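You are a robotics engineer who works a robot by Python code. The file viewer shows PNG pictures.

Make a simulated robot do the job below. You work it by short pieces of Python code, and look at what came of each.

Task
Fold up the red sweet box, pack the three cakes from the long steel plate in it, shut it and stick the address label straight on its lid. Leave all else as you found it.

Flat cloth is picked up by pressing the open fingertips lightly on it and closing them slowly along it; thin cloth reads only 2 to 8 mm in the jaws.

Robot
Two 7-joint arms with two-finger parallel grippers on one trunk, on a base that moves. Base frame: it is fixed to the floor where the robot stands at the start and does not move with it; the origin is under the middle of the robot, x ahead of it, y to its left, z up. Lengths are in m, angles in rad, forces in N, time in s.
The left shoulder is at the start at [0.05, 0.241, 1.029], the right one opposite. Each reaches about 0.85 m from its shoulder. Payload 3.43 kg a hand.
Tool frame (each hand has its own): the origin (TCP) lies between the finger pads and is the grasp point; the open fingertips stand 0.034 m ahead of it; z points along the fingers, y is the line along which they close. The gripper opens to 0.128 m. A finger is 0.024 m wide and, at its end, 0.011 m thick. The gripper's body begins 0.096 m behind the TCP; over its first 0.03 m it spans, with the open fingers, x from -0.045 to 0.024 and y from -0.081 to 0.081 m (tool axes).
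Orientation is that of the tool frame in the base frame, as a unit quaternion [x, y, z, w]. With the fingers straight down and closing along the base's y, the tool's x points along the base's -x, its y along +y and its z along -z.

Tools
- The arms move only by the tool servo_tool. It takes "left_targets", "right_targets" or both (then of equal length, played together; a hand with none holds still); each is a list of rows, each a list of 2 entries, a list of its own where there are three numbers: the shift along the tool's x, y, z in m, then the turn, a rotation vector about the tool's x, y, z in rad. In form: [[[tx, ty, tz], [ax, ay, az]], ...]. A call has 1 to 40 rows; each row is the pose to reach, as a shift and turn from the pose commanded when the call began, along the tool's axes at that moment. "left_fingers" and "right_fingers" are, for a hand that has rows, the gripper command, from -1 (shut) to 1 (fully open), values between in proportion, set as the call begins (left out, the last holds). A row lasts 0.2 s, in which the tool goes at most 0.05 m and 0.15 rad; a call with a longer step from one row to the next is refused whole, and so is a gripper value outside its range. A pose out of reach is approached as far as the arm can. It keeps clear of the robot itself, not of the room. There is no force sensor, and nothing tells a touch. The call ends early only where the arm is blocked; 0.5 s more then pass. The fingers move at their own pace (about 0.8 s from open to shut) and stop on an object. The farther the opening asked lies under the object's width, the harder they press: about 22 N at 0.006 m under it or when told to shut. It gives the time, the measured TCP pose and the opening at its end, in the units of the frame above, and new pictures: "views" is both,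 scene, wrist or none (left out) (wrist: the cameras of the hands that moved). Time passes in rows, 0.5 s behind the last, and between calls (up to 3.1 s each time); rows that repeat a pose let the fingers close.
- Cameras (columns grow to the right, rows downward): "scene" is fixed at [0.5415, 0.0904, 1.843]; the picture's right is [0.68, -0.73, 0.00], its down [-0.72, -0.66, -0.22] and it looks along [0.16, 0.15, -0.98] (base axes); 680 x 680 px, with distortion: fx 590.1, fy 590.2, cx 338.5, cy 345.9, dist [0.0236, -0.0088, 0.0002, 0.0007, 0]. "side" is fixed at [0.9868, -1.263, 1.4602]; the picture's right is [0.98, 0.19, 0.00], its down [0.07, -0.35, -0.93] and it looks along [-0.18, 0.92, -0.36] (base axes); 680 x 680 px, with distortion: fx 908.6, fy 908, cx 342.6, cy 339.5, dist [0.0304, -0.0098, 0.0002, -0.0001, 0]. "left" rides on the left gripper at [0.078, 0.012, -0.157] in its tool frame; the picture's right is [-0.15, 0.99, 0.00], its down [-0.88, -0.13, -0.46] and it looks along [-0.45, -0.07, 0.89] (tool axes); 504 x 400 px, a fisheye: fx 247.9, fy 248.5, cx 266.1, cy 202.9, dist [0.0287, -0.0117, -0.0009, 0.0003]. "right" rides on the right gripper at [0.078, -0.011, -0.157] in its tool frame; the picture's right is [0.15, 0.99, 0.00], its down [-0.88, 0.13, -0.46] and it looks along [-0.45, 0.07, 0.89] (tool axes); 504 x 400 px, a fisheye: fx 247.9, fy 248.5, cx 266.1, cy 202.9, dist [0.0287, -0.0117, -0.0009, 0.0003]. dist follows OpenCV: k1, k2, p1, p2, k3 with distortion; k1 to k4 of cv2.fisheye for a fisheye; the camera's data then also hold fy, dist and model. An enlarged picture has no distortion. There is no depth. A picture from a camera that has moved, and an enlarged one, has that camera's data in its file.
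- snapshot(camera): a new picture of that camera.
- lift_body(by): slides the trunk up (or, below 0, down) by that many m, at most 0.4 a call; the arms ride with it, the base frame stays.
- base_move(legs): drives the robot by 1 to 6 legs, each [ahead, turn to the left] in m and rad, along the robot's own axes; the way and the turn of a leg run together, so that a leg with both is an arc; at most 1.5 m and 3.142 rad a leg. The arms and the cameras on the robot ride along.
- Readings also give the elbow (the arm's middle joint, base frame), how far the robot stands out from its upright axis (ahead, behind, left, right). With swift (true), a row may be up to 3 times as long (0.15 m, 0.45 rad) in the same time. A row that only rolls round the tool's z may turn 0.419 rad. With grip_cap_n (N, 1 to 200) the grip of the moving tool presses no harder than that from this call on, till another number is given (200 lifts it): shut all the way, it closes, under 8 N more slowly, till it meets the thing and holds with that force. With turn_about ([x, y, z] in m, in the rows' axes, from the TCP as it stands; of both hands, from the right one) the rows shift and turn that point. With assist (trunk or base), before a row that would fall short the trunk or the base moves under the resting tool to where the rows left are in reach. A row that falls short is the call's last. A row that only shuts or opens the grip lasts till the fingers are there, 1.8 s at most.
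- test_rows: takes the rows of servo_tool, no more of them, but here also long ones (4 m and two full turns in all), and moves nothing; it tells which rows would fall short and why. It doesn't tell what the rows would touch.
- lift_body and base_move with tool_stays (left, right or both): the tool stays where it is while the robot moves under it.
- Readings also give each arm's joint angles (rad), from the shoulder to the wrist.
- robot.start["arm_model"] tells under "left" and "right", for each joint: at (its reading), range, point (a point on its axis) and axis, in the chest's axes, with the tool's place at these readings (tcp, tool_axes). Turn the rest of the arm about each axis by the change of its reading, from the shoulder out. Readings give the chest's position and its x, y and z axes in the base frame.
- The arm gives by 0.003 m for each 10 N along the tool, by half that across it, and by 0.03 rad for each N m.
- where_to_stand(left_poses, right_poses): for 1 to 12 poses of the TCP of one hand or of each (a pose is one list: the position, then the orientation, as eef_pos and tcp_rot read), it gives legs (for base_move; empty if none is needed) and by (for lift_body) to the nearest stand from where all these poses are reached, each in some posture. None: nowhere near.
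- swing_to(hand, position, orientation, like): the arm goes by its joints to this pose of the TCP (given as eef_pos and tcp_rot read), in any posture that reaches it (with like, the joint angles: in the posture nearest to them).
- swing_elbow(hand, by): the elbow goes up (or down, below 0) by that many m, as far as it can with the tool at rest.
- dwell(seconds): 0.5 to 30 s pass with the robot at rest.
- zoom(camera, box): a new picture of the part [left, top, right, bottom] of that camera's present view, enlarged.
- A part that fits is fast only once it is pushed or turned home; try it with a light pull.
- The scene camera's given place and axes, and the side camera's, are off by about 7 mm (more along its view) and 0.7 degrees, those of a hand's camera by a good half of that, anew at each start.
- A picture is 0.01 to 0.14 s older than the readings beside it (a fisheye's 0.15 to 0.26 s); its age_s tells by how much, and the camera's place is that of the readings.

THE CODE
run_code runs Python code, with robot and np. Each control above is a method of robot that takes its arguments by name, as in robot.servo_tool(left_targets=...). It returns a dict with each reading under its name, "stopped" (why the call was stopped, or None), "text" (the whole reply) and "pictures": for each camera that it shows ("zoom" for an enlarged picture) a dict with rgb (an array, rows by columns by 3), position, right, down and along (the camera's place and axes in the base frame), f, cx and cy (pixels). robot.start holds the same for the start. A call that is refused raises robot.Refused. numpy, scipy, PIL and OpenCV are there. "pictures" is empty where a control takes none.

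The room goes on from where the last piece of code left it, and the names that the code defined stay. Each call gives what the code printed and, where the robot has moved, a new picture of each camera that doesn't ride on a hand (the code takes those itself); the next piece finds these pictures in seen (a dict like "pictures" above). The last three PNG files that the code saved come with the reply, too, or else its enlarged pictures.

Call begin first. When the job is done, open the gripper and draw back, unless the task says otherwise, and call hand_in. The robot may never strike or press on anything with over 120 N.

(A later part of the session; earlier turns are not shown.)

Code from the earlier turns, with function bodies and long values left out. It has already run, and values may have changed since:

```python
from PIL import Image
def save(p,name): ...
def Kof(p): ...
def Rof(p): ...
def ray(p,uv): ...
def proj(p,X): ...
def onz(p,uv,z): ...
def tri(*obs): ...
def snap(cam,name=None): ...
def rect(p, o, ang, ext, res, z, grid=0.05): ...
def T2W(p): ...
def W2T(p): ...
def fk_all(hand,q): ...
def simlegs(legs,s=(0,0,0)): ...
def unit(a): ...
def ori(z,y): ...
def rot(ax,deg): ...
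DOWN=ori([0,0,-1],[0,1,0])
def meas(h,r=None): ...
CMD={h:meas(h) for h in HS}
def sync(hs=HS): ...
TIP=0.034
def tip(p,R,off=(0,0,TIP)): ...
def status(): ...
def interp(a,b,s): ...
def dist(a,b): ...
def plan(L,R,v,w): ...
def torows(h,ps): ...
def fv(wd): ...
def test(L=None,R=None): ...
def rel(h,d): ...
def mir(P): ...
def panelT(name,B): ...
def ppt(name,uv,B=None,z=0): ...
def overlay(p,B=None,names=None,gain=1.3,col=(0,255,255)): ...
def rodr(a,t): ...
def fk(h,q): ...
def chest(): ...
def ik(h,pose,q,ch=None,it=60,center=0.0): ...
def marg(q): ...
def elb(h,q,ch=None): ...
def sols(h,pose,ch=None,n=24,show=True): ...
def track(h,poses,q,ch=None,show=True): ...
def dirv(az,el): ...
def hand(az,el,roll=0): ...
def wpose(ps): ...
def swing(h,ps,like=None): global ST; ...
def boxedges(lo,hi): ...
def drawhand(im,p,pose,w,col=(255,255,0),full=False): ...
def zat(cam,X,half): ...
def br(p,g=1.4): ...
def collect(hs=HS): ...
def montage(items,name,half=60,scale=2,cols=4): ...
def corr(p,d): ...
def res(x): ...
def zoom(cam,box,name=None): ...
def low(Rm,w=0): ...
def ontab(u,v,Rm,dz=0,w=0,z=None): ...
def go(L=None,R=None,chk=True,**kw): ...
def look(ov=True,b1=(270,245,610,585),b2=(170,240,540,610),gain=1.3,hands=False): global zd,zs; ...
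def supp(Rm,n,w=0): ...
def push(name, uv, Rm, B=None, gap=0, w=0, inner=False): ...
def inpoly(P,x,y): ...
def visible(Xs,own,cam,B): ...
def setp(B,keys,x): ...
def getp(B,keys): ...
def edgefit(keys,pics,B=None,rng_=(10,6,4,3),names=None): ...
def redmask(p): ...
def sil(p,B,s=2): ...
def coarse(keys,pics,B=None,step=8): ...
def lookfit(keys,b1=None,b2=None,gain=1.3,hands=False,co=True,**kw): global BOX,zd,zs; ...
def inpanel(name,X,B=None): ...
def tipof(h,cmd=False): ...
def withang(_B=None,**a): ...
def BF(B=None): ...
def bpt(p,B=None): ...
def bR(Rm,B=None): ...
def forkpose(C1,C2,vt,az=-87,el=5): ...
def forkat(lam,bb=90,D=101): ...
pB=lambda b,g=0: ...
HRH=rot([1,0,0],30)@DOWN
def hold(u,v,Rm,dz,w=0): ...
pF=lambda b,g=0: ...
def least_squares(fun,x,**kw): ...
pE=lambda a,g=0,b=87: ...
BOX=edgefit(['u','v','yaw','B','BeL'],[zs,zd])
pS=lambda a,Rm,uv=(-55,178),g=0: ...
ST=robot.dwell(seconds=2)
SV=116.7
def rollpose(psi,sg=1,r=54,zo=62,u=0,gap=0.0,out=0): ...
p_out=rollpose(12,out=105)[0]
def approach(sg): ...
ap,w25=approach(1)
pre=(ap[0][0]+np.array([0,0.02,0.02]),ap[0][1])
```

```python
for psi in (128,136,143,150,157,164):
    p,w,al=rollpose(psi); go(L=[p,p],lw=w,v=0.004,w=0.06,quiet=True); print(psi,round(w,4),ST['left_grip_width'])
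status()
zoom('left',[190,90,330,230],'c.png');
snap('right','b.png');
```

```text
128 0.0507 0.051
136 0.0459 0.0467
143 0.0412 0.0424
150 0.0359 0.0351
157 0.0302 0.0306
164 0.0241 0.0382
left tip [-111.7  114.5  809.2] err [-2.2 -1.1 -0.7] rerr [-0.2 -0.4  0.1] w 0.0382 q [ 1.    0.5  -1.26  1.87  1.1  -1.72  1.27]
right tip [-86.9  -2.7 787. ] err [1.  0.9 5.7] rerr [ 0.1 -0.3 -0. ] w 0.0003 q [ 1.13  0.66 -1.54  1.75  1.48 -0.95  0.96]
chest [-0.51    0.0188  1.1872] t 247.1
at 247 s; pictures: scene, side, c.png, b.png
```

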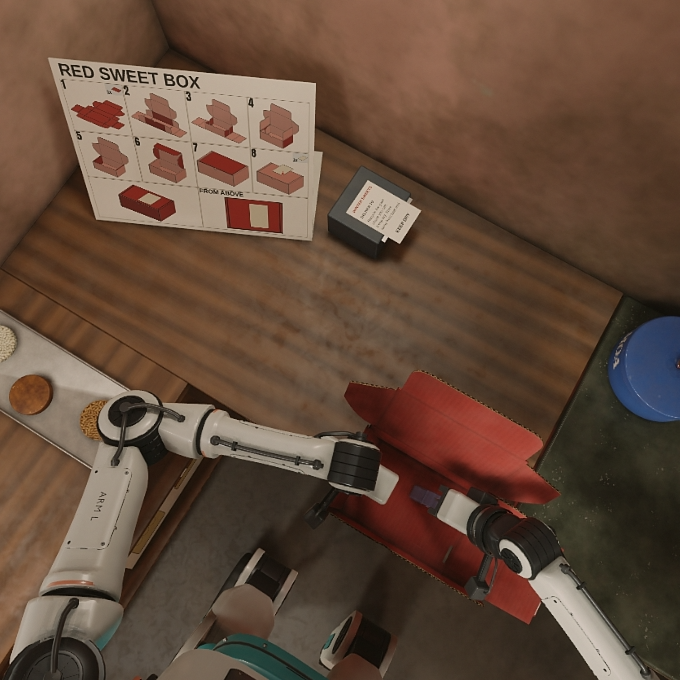

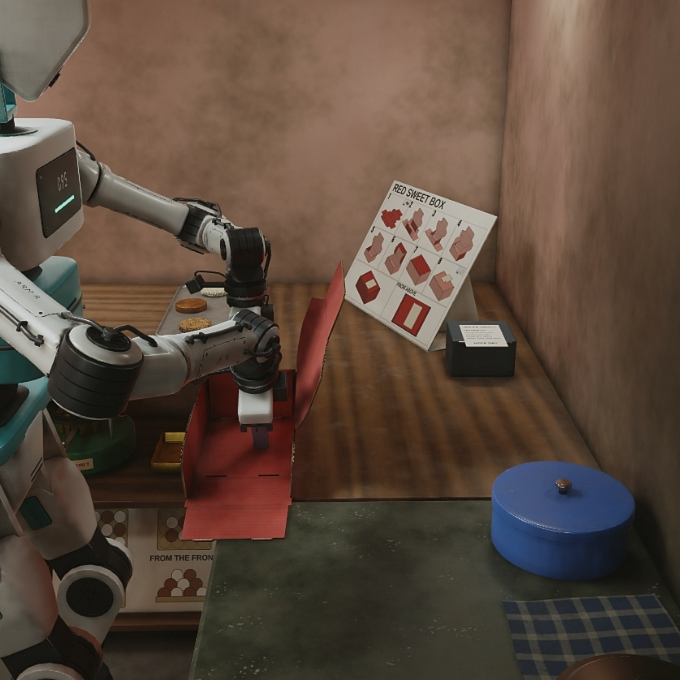

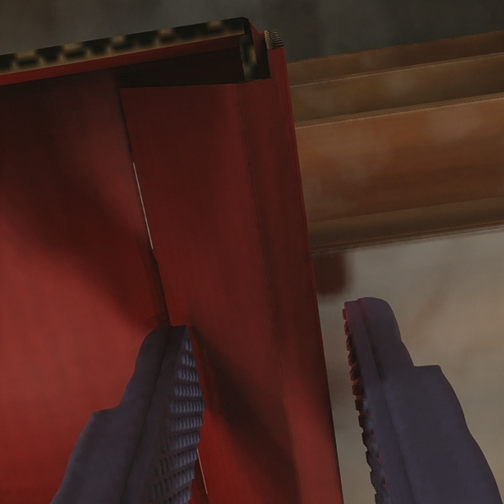

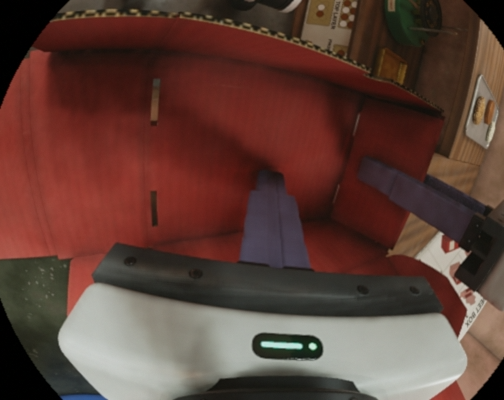

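```python
ST=robot.dwell(seconds=1.5); status(); print(ST['text'])
zoom('right',[300,70,460,230],'b.png');
zoom('left',[190,90,330,230],'c.png');
```

```text
left tip [-112.   114.4  809.3] err [-2.5 -1.2 -0.6] rerr [-0.3 -0.3 -0. ] w 0.0254 q [ 1.    0.5  -1.26  1.88  1.1  -1.72  1.27]
right tip [-86.9  -2.6 787. ] err [1.1 1.  5.7] rerr [ 0.1 -0.3 -0. ] w 0.0003 q [ 1.13  0.66 -1.54  1.75  1.48 -0.95  0.96]
chest [-0.5101  0.019   1.1873] t 248.9
time: 248.9
left_eef_pos: [0.562, 0.0955, 0.8433]
left_tcp_rot: [-0.108, 0.994, -0.002, 0.003]
left_grip_width: 0.0254
left_joint angles: [1.002, 0.501, -1.262, 1.876, 1.096, -1.717, 1.269]
left_elbow: [0.3966, 0.3492, 1.0416]
right_eef_pos: [0.6146, -0.0307, 0.8165]
right_tcp_rot: [-0.119, 0.958, 0.258, -0.029]
right_grip_width: 0.0003
right_joint angles: [1.129, 0.66, -1.536, 1.749, 1.475, -0.949, 0.962]
right_elbow: [0.5496, -0.4276, 1.0797]
trunk travel left (down, up): [-0.36, 0.041]
robot x, y, heading: [0.1899, -0.0813, 0.205]
stands out: [0.477, 0.28, 0.437, 0.476]
chest position: [0.1918, -0.0792, 1.1873]
chest axes: [[0.9785, 0.2061, 0.0006], [-0.2061, 0.9785, 0.0001], [-0.0006, -0.0002, 1.0]]
at 249 s; pictures: scene, side, b.png, c.png
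```

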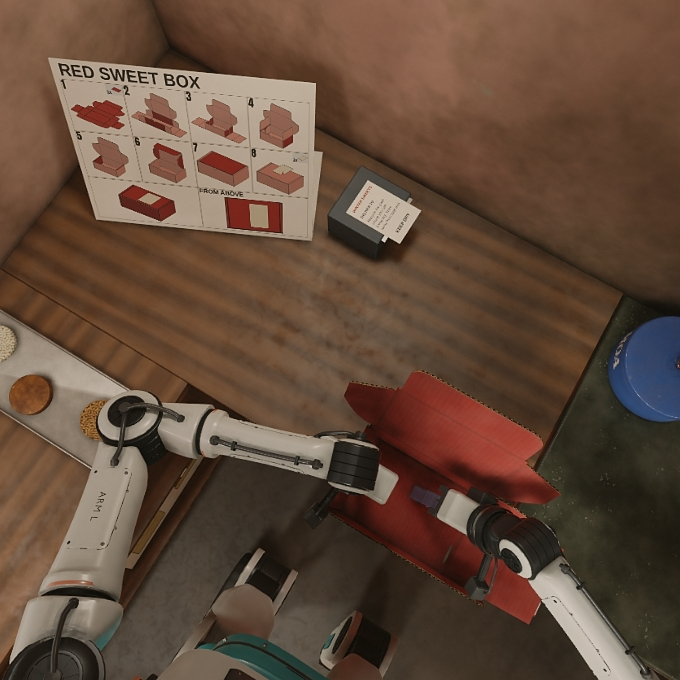

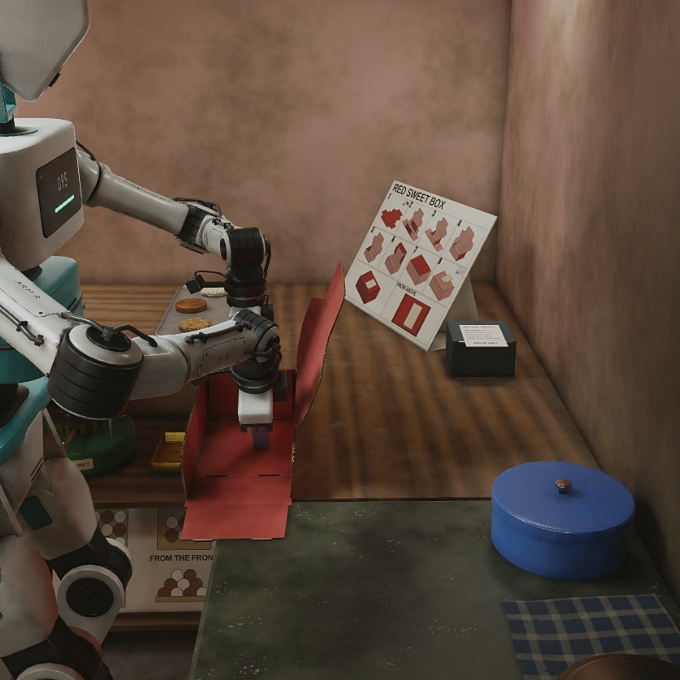

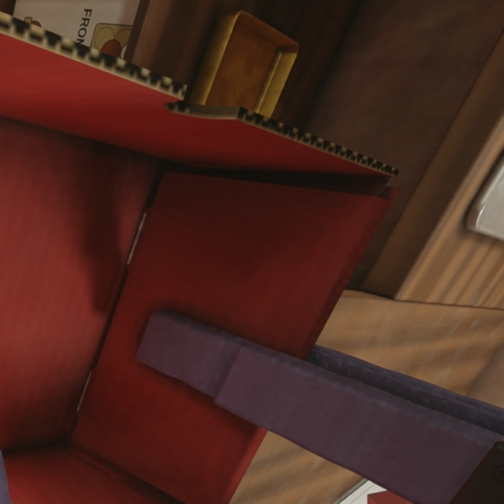

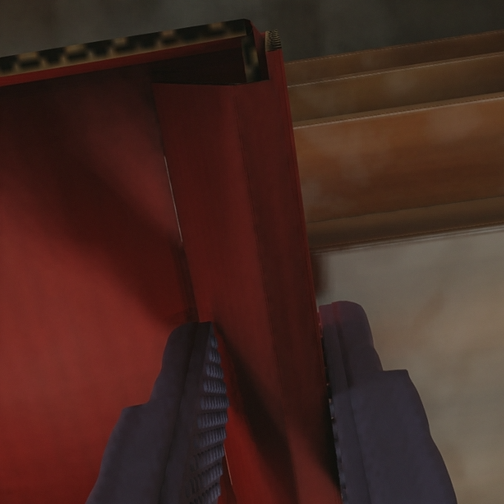

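```python
for psi in (172,180):
    p,w,al=rollpose(psi); go(L=[p,p,p,p],lw=w-(0.002 if psi==180 else 0),v=0.002,w=0.06,quiet=True); ST=robot.dwell(seconds=1.0); print(psi,round(w,4),ST['left_grip_width'])
    zoom('right',[310,90,430,210],'a.png' if psi==172 else 'b.png');
status()
zoom('left',[200,90,320,210],'c.png');
```

```text
172 0.0168 0.0216
180 0.0093 0.0196
left tip [-110.2  118.1  809.5] err [-0.6 -4.9  3. ] rerr [-1.4 -0.2 -0.1] w 0.0196 q [ 1.    0.52 -1.25  1.88  1.11 -1.7   1.25]
right tip [-86.8  -2.1 787.1] err [1.1 1.4 5.7] rerr [ 0.2 -0.4 -0.2] w 0.0003 q [ 1.13  0.66 -1.54  1.75  1.47 -0.95  0.96]
chest [-0.5123  0.019   1.1869] t 253.8
at 254 s; pictures: scene, side, a.png, b.png, c.png
```

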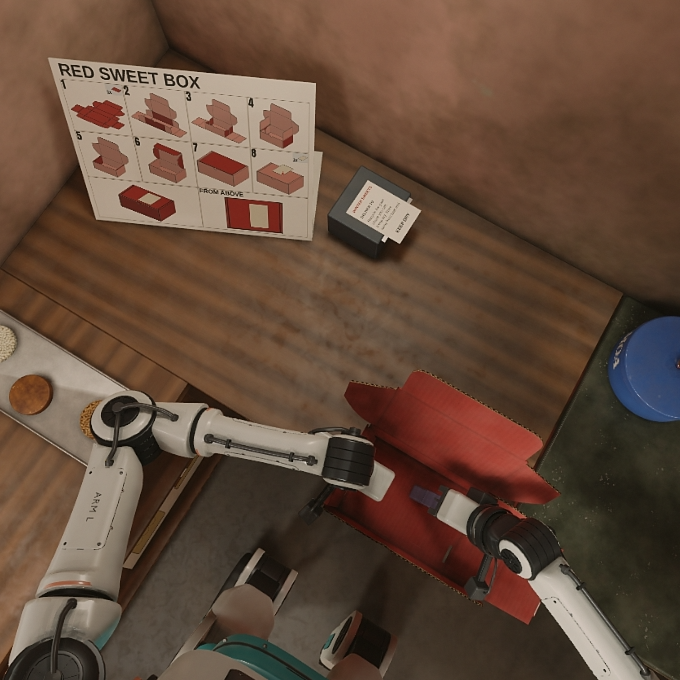

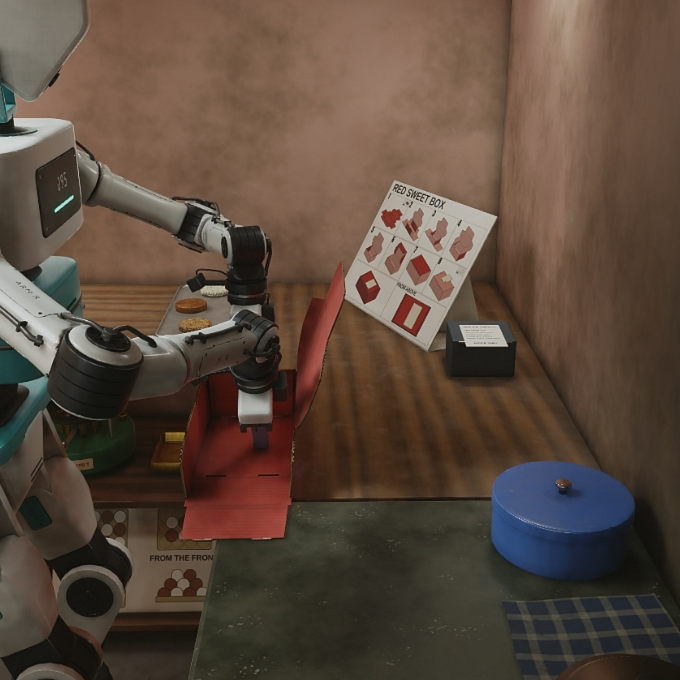

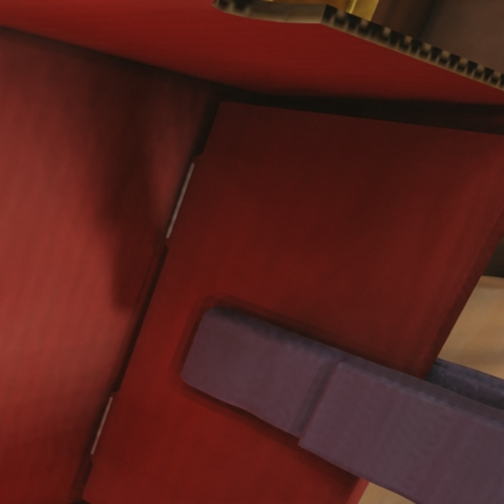

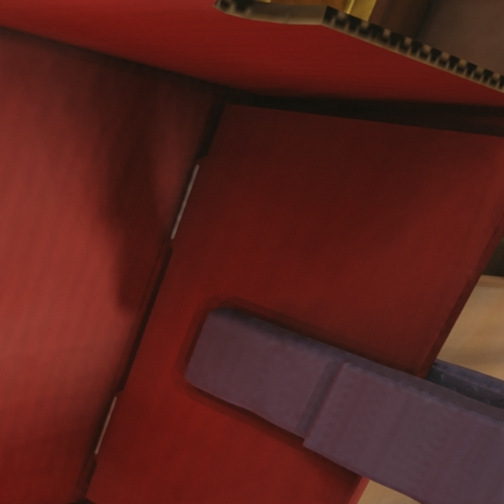

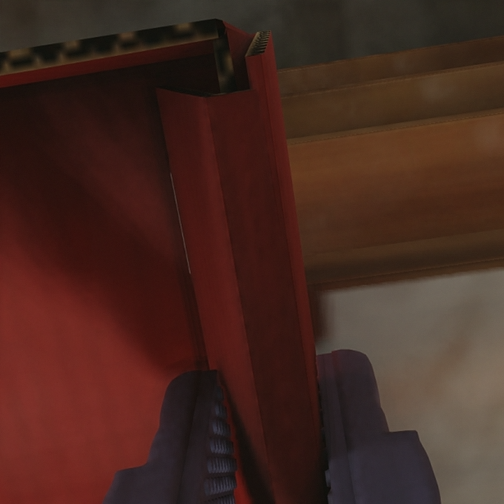

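```python
c0=CMD['left']
go(L=[(c0[0]+np.array([0,-0.003,0.004]),c0[1])]*3,v=0.002)
go(L=[(c0[0]+np.array([0,-0.003,0.007]),c0[1])]*3,v=0.002)
zoom('right',[310,90,430,210],'b.png');
zoom('left',[200,90,320,210],'c.png');
```

```text
left tip [-110.3  118.7  810. ] err [-0.7 -1.3 -0.5] rerr [-0.9 -0.1 -0.3] w 0.0187 q [ 1.01  0.52 -1.27  1.88  1.12 -1.7   1.26]
right tip [-86.5  -2.7 787.1] err [1.4 0.8 5.7] rerr [ 0.2 -0.3 -0. ] w 0.0003 q [ 1.13  0.66 -1.54  1.75  1.48 -0.95  0.96]
chest [-0.5121  0.0202  1.1868] t 254.9
left tip [-110.   118.7  811.4] err [-0.5 -1.3 -2.1] rerr [-0.7 -0.3 -0.3] w 0.0175 q [ 1.02  0.52 -1.26  1.88  1.12 -1.7   1.26]
right tip [-86.3  -2.7 787.5] err [1.6 0.9 6.1] rerr [ 0.2 -0.3 -0.1] w 0.0003 q [ 1.13  0.66 -1.54  1.75  1.48 -0.95  0.96]
chest [-0.5121  0.0203  1.1868] t 255.8
at 256 s; pictures: scene, side, b.png, c.png
```

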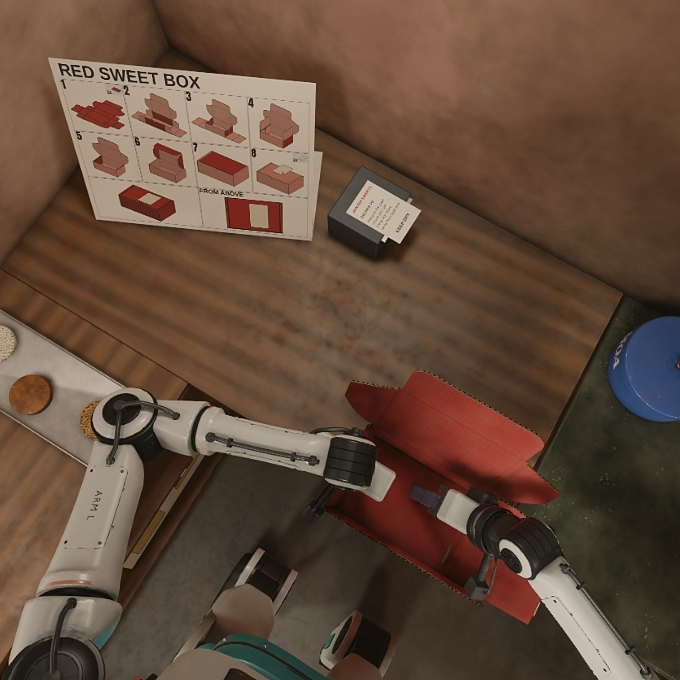

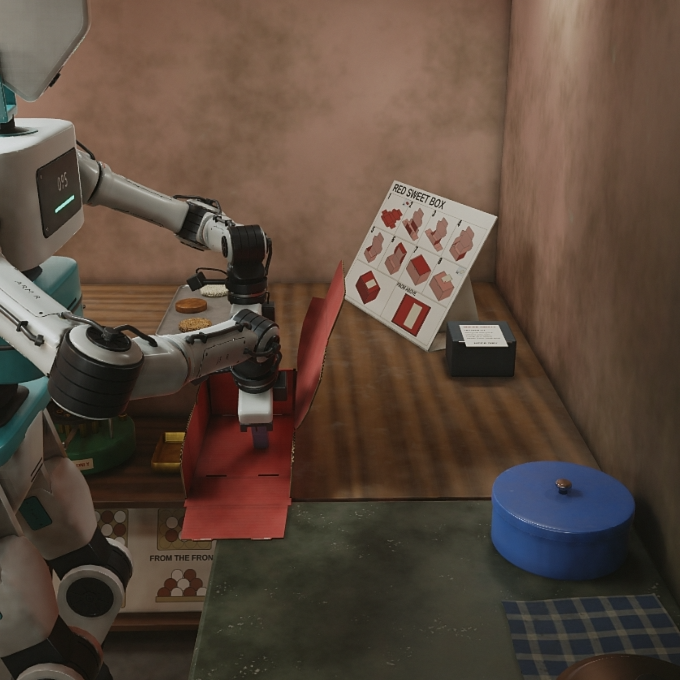

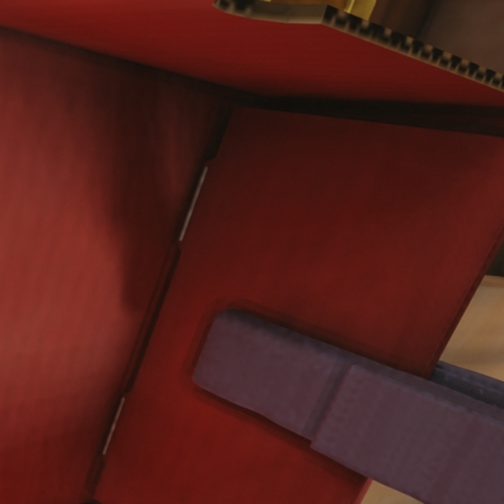

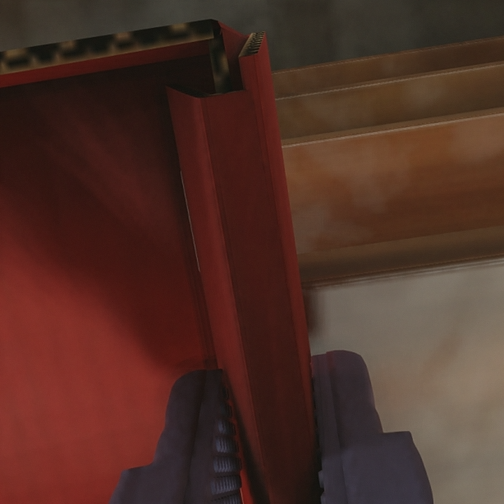

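```python
def sidepose(sg,w,z,al=0,u=0,dv=0):
    Rm=rot([1,0,0],-sg*al)@DOWN
    return tip(bpt([u,sg*(SV-w/2+dv),z]),bR(Rm))
print((tipof('left',True)-bpt([0,0,0]))*1000)
for al in (1.5,3,4.5):
    wv=ST['left_grip_width']*1000
    go(L=[sidepose(1,wv-1,30,al,dv=1)]*4,v=0.002,w=0.02); print('---',al,ST['left_grip_width'])
zoom('right',[310,90,430,210],'b.png');
zoom('left',[200,90,320,210],'c.png');
```

```text
[ -1.3562 109.0418  30.1   ]
left tip [-110.6  119.6  809.7] err [-1.  -0.8 -3.7] rerr [-0.2 -0.4 -0.1] w 0.0149 q [ 1.01  0.54 -1.26  1.89  1.12 -1.69  1.25]
right tip [-86.5  -2.9 787. ] err [1.5 0.7 5.7] rerr [ 0.1 -0.2  0. ] w 0.0003 q [ 1.13  0.66 -1.54  1.75  1.48 -0.95  0.96]
chest [-0.512   0.0204  1.1868] t 256.9
--- 1.5 0.0149
left tip [-110.8  121.5  810.5] err [-1.2 -0.2 -2.9] rerr [ 0.1 -0.1 -0. ] w 0.012 q [ 1.    0.56 -1.25  1.9   1.13 -1.67  1.24]
right tip [-86.6  -3.  787. ] err [1.3 0.6 5.7] rerr [ 0.1 -0.2  0. ] w 0.0003 q [ 1.13  0.66 -1.54  1.75  1.48 -0.95  0.96]
chest [-0.512   0.0204  1.1868] t 258.0
--- 3 0.012
left tip [-110.7  121.8  811.2] err [-1.1 -1.3 -2.1] rerr [ 0.9 -0.2 -0.4] w 0.0115 q [ 0.99  0.57 -1.24  1.91  1.13 -1.66  1.23]
right tip [-86.4  -2.4 787.1] err [1.5 1.1 5.7] rerr [ 0.2 -0.3 -0.1] w 0.0003 q [ 1.13  0.66 -1.54  1.75  1.48 -0.95  0.96]
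chest [-0.5119  0.02    1.1868] t 259.1
--- 4.5 0.0115
at 259 s; pictures: scene, side, b.png, c.png
```

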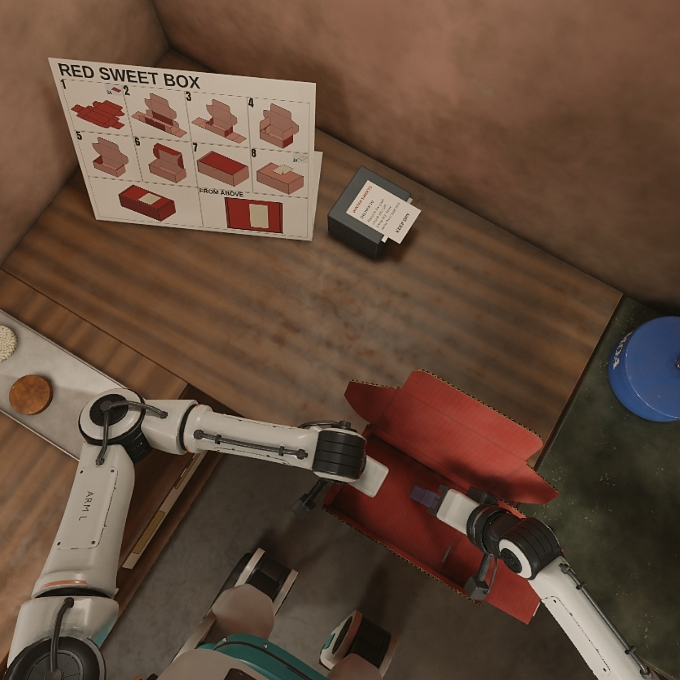

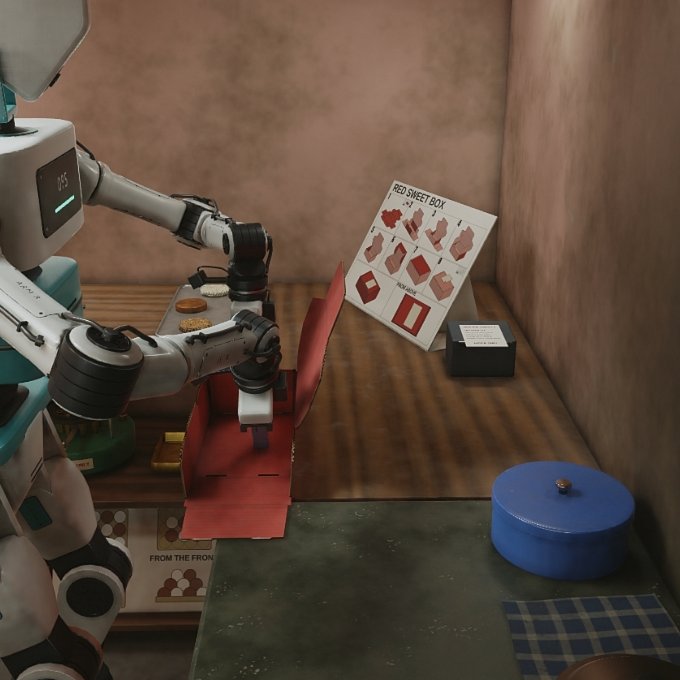

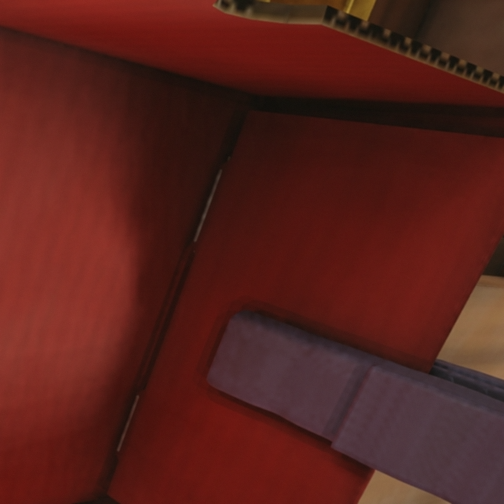

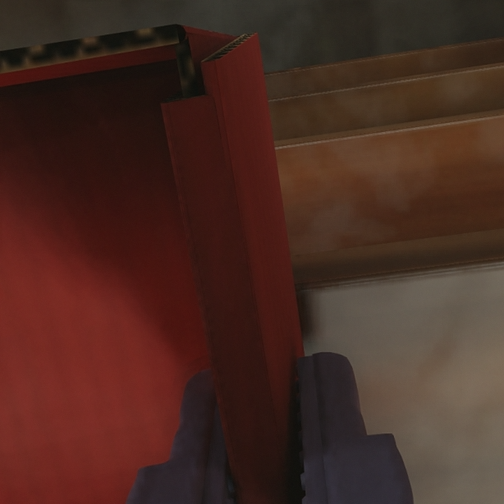

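```python
for al,z in ((2.5,29),(1,29),(0,28)):
    wv=ST['left_grip_width']*1000
    go(L=[sidepose(1,wv-1,z,al,dv=1)]*4,lw=0.0,v=0.002,w=0.02); print('---',al,ST['left_grip_width'])
zoom('right',[320,100,400,220],'b.png');
zoom('left',[200,90,320,210],'c.png');
```

```text
left tip [-110.7  122.1  811.2] err [-1.1 -1.3 -1.2] rerr [ 0.1 -0.2 -0.3] w 0.0109 q [ 1.    0.56 -1.25  1.9   1.13 -1.68  1.24]
right tip [-86.4  -2.4 787.1] err [1.5 1.1 5.7] rerr [ 0.2 -0.3 -0. ] w 0.0003 q [ 1.13  0.66 -1.54  1.75  1.48 -0.95  0.96]
chest [-0.512   0.0203  1.1868] t 260.2
--- 2.5 0.0109
left tip [-109.6  122.6  810.2] err [-0.1 -1.1 -2.2] rerr [ 0.2 -0.4 -0.3] w 0.0094 q [ 1.01  0.54 -1.26  1.89  1.12 -1.7   1.25]
right tip [-86.5  -2.4 787.1] err [1.4 1.2 5.7] rerr [ 0.2 -0.3 -0. ] w 0.0003 q [ 1.13  0.66 -1.54  1.75  1.48 -0.95  0.96]
chest [-0.5122  0.0203  1.1869] t 261.3
--- 1 0.0094
left tip [-109.8  122.7  810.2] err [-0.2 -1.7 -1.2] rerr [-0.4 -0.2 -0.3] w 0.0094 q [ 1.01  0.53 -1.26  1.89  1.12 -1.71  1.25]
right tip [-86.5  -2.4 787.1] err [1.4 1.2 5.7] rerr [ 0.2 -0.3 -0. ] w 0.0003 q [ 1.13  0.66 -1.54  1.75  1.48 -0.95  0.96]
chest [-0.5121  0.0202  1.1869] t 262.2
--- 0 0.0094
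at 262 s; pictures: scene, side, b.png, c.png
```

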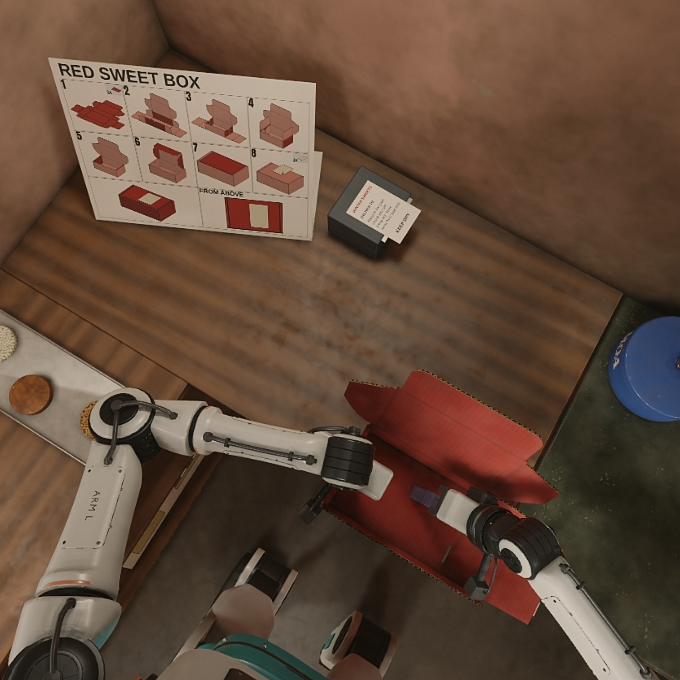

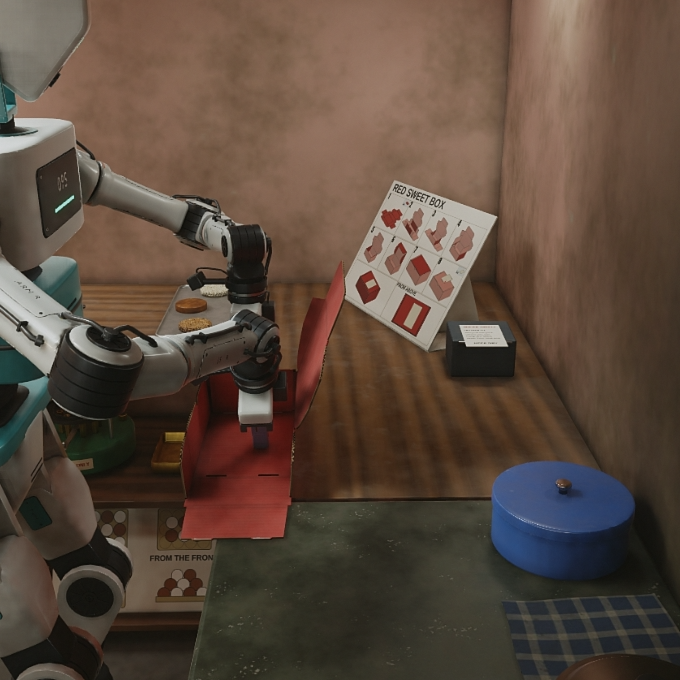

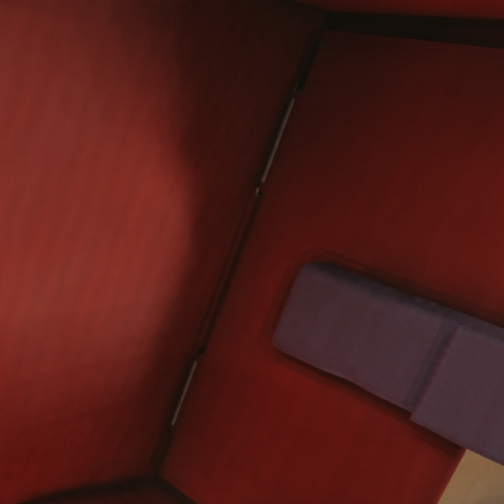

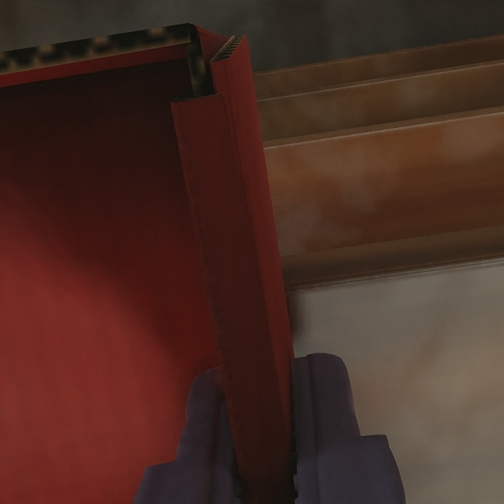

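```python
for z in (24,21,18,15):
    go(L=[sidepose(1,8.4,z,0,dv=0.5)]*3,v=0.002,w=0.02); print('---',z,ST['left_grip_width'])
zoom('right',[320,100,400,220],'b.png');
zoom('left',[200,90,320,210],'c.png');
```

```text
left tip [-109.8  122.6  810.1] err [-0.2 -1.3  2.7] rerr [-0.1 -0.2 -0.3] w 0.0093 q [ 1.01  0.53 -1.26  1.89  1.11 -1.71  1.25]
right tip [-86.5  -2.5 787. ] err [1.4 1.1 5.7] rerr [ 0.1 -0.3 -0.1] w 0.0003 q [ 1.13  0.66 -1.54  1.75  1.47 -0.95  0.96]
chest [-0.512   0.0199  1.187 ] t 263.3
--- 24 0.0093
left tip [-109.8  122.6  810.1] err [-0.3 -1.3  5.7] rerr [-0.  -0.2 -0.3] w 0.0093 q [ 1.01  0.53 -1.26  1.88  1.11 -1.71  1.25]
right tip [-86.6  -2.5 787.1] err [1.3 1.1 5.8] rerr [ 0.1 -0.3 -0.1] w 0.0003 q [ 1.13  0.66 -1.54  1.75  1.47 -0.95  0.96]
chest [-0.5124  0.0198  1.187 ] t 264.2
--- 21 0.0093
left tip [-111.   122.9  808.7] err [-1.4 -1.   7.3] rerr [ 0.2 -0.6 -0.5] w 0.0088 q [ 1.01  0.52 -1.27  1.88  1.11 -1.71  1.26]
right tip [-86.6  -2.6 787.1] err [1.4 1.  5.8] rerr [ 0.1 -0.4 -0. ] w 0.0003 q [ 1.13  0.66 -1.54  1.75  1.47 -0.95  0.96]
chest [-0.5125  0.0189  1.1878] t 265.1
--- 18 0.0088
left tip [-110.7  123.8  808.3] err [-1.1 -0.1  9.9] rerr [ 0.1 -0.9 -0.4] w 0.0089 q [ 1.01  0.52 -1.27  1.88  1.1  -1.71  1.26]
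right tip [-86.7  -2.5 787.1] err [1.3 1.  5.8] rerr [ 0.1 -0.4 -0.2] w 0.0003 q [ 1.13  0.66 -1.54  1.75  1.47 -0.95  0.96]
chest [-0.5128  0.019   1.1878] t 266.0
--- 15 0.0089
at 266 s; pictures: scene, side, b.png, c.png
```

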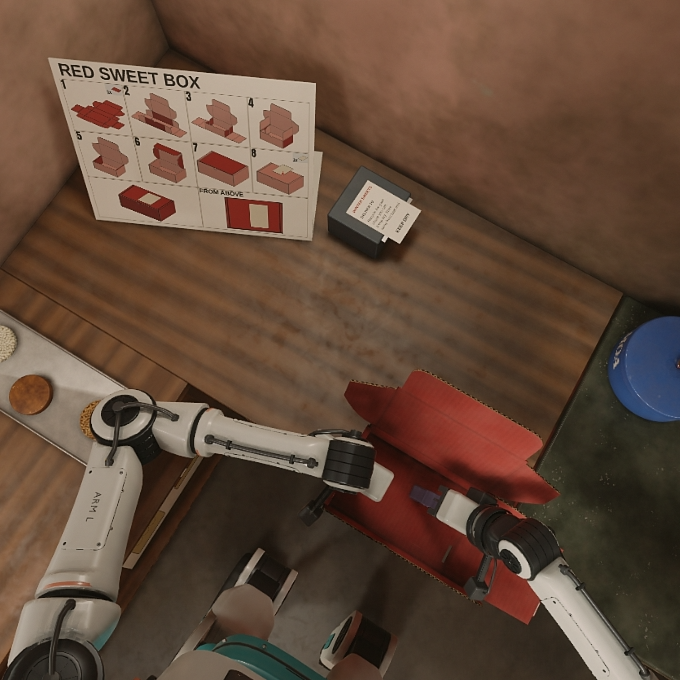

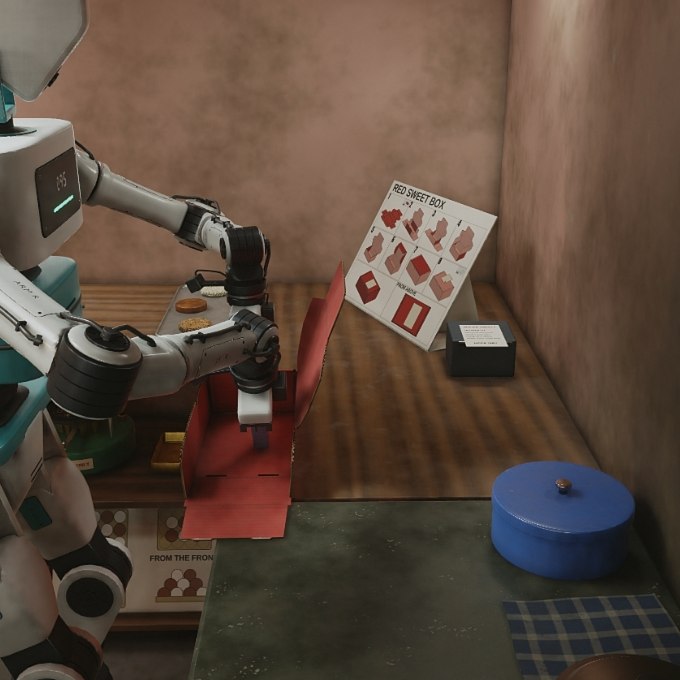

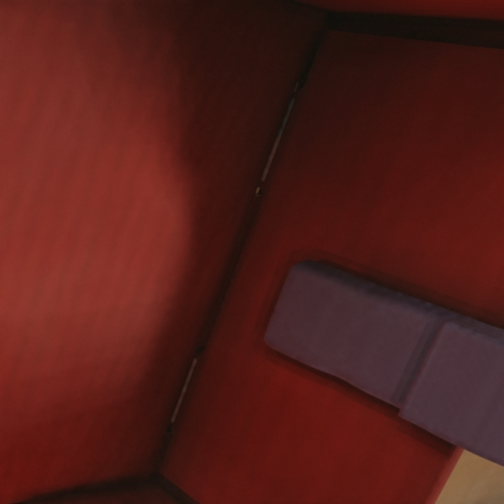

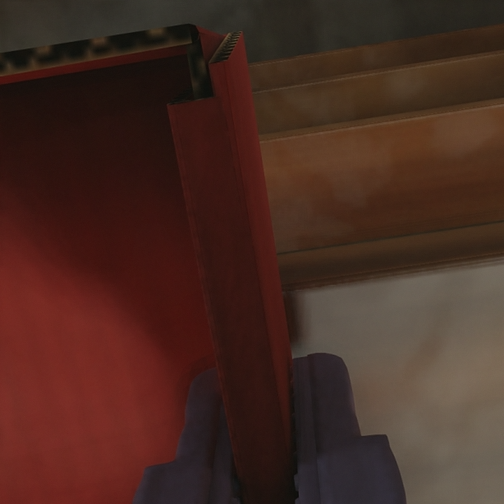

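```python
go(L=[sidepose(1,8.4,22,0,dv=0.5)]*2,v=0.003,w=0.02,quiet=True)
go(L=[sidepose(1,8.4,22,0,dv=0.5)]*5,lw=0.03,v=0.003,w=0.02)
ST=robot.dwell(seconds=2)
zoom('right',[320,100,400,220],'b.png');
zoom('left',[200,90,320,210],'c.png');
```

```text
left tip [-110.2  123.4  803.8] err [-0.6 -0.5 -1.6] rerr [ 0.3 -0.3 -0.3] w 0.0301 q [ 1.    0.52 -1.28  1.87  1.1  -1.7   1.25]
right tip [-86.6  -2.5 787.1] err [1.3 1.1 5.7] rerr [ 0.2 -0.2  0. ] w 0.0003 q [ 1.13  0.66 -1.54  1.75  1.48 -0.95  0.96]
chest [-0.5109  0.0183  1.1873] t 268.7
at 271 s; pictures: scene, side, b.png, c.png
```

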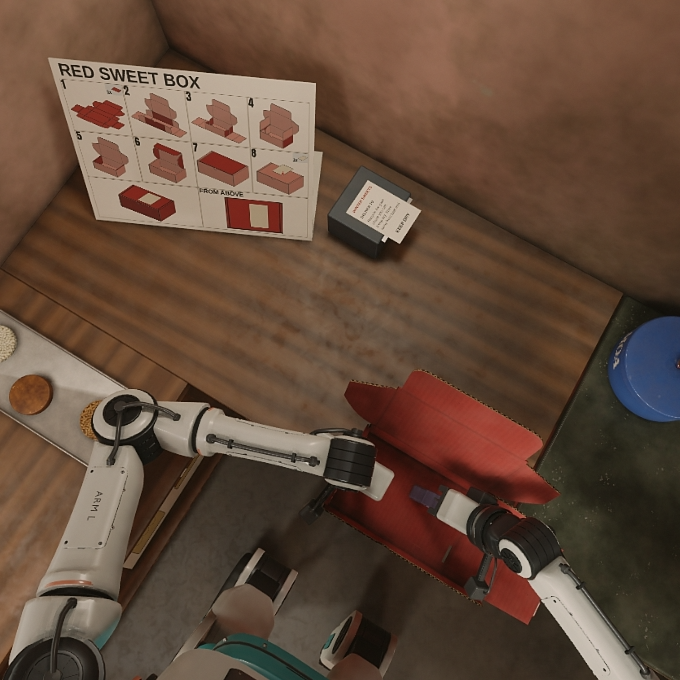

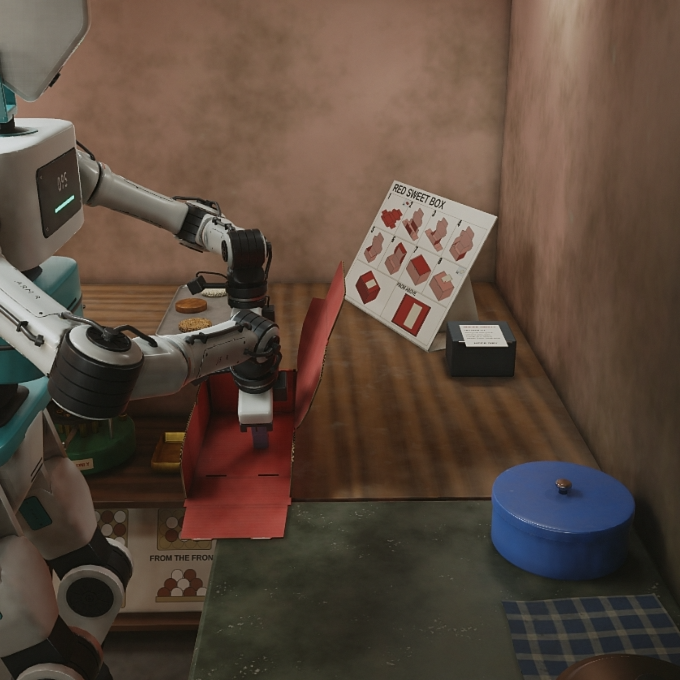

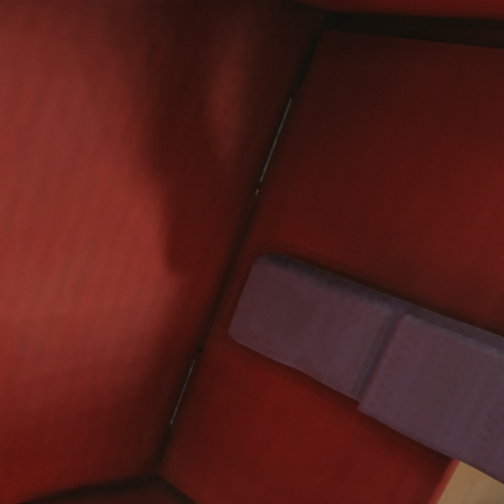

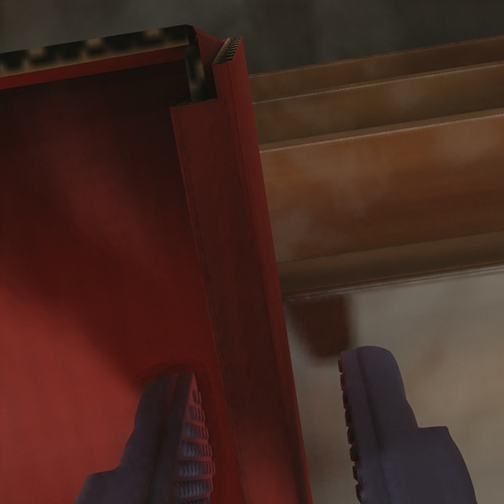

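```python
go(L=tip(bpt([0,112,105]),bR(DOWN)),v=0.02,quiet=True)
go(L=tip(bpt([10,101,100]),bR(DOWN)),lw=0,v=0.01,quiet=True)
ST=robot.dwell(seconds=0.6)
for z in (84,80,77,74):
    go(L=[tip(bpt([10,101,z]),bR(DOWN))]*2,v=0.004,quiet=True); print(z,(tipof('left')-bpt([0,0,0]))*1000)
zoom('right',[320,100,400,220],'b.png');
go(L=tip(bpt([10,101,110]),bR(DOWN)),v=0.01,quiet=True)
HLH=rot([1,0,0],-30)@DOWN
go(L=tip(bpt([10,150,130]),bR(HLH)),v=0.02,quiet=True)
zoom('right',[320,100,400,220],'c.png');
zs=zoom('scene',(290,400,410,520)); Image.fromarray(br(zs,1.6)).save('a.png')
```

```text
84 [  7.184  100.5542  81.3003]
80 [  6.6538 100.4601  78.2003]
77 [ 7.6658 99.0645 77.0001]
74 [ 8.1727 99.1347 75.3001]
at 279 s; pictures: scene, side, b.png, c.png, a.png
```

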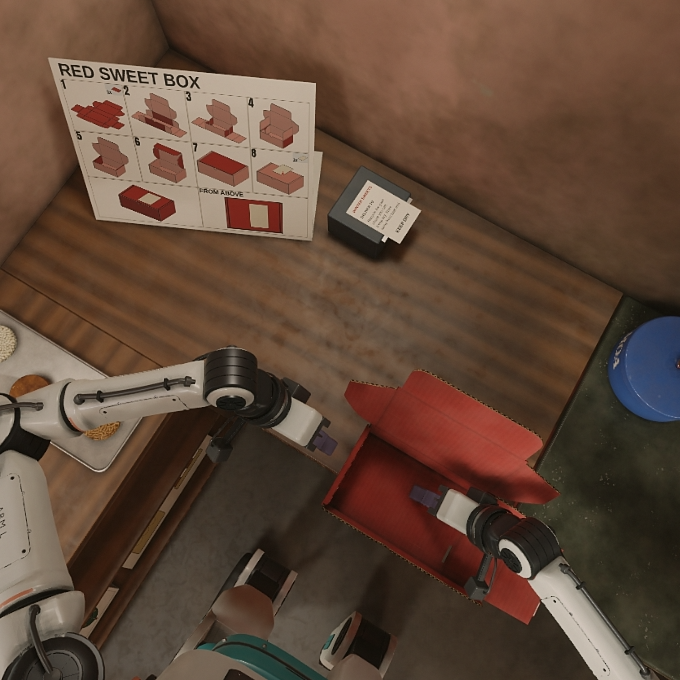

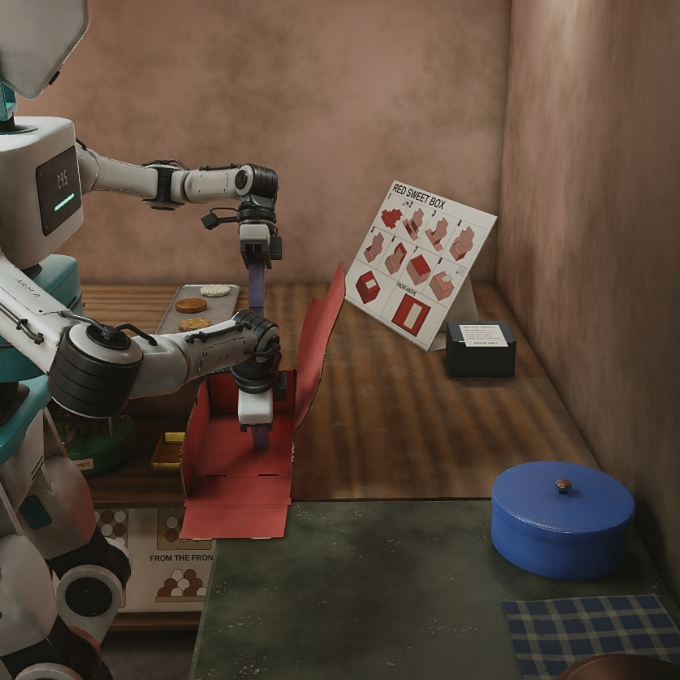

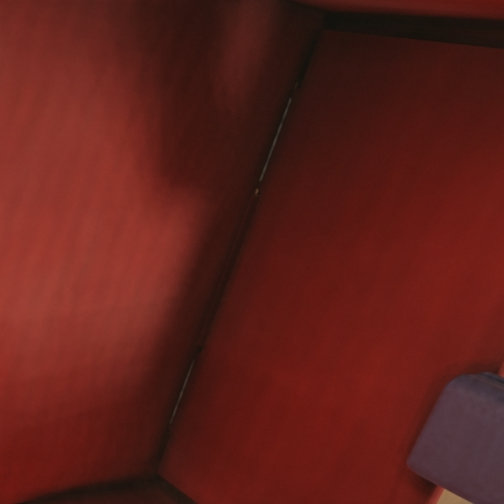

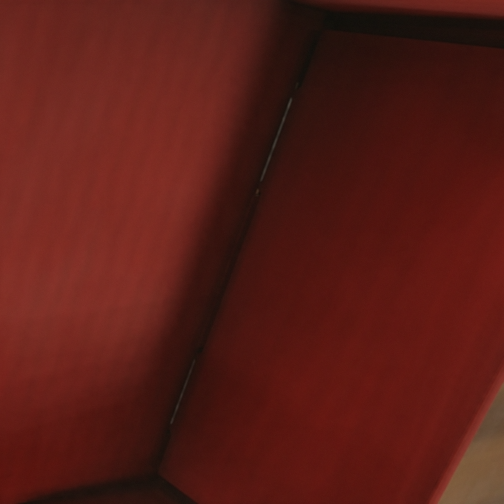

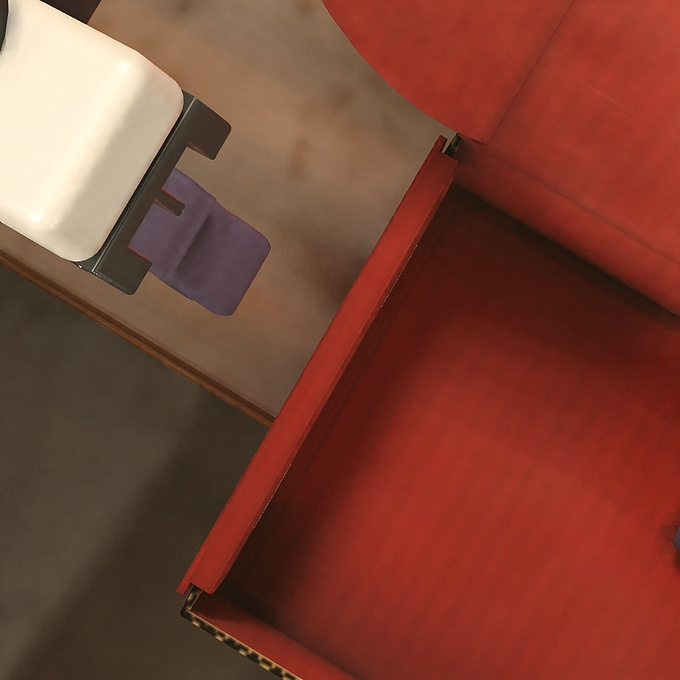

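```python
BOX['a'].update(SL=89.5,PL=90,IL=90,FeL=89,BeL=89,F=86,B=86)
go(R=rel('right',[0,0,0.012]),v=0.004,quiet=True)
go(R=[rel('right',[0,-0.02,0.05]),tip(bpt([0,-150,125]),bR(HRH)),tip(bpt([-40,-215,115]),bR(hand(88,40)))],v=0.025,quiet=True)
go(L=[tip(bpt([20,60,110]),bR(HLH)),hold(22,15,HLH,0.03),hold(22,15,HLH,0.008)],v=0.02,quiet=True)
go(L=hold(24,15,HLH,-0.005),v=0.004)
B1=(300,350,600,650)
lookfit(['u','v','yaw','F','B','lid'],co=False)
```

```text
left tip [-87.   23.6 786.9] err [-2.6 -2.7  4. ] rerr [-0.2 -0.2 -0.4] w 0.0001 q [ 0.88  0.58 -1.23  1.75  1.27 -1.14  1.01]
right tip [-146.4 -203.8  900. ] err [-0.8  0.7  1.6] rerr [ 0.1 -0.2 -0.3] w 0.0003 q [ 0.9   1.46 -1.23  1.93  2.3  -1.   -1.47]
chest [-0.5117  0.0201  1.1882] t 289.1
fit {'u': -108.1, 'v': 10.8, 'yaw': 0.4, 'F': 86.7, 'B': 86.3, 'lid': -17.0} n [370, 419] med 0.45
at 289 s; pictures: scene, side, a.png, b.png
```

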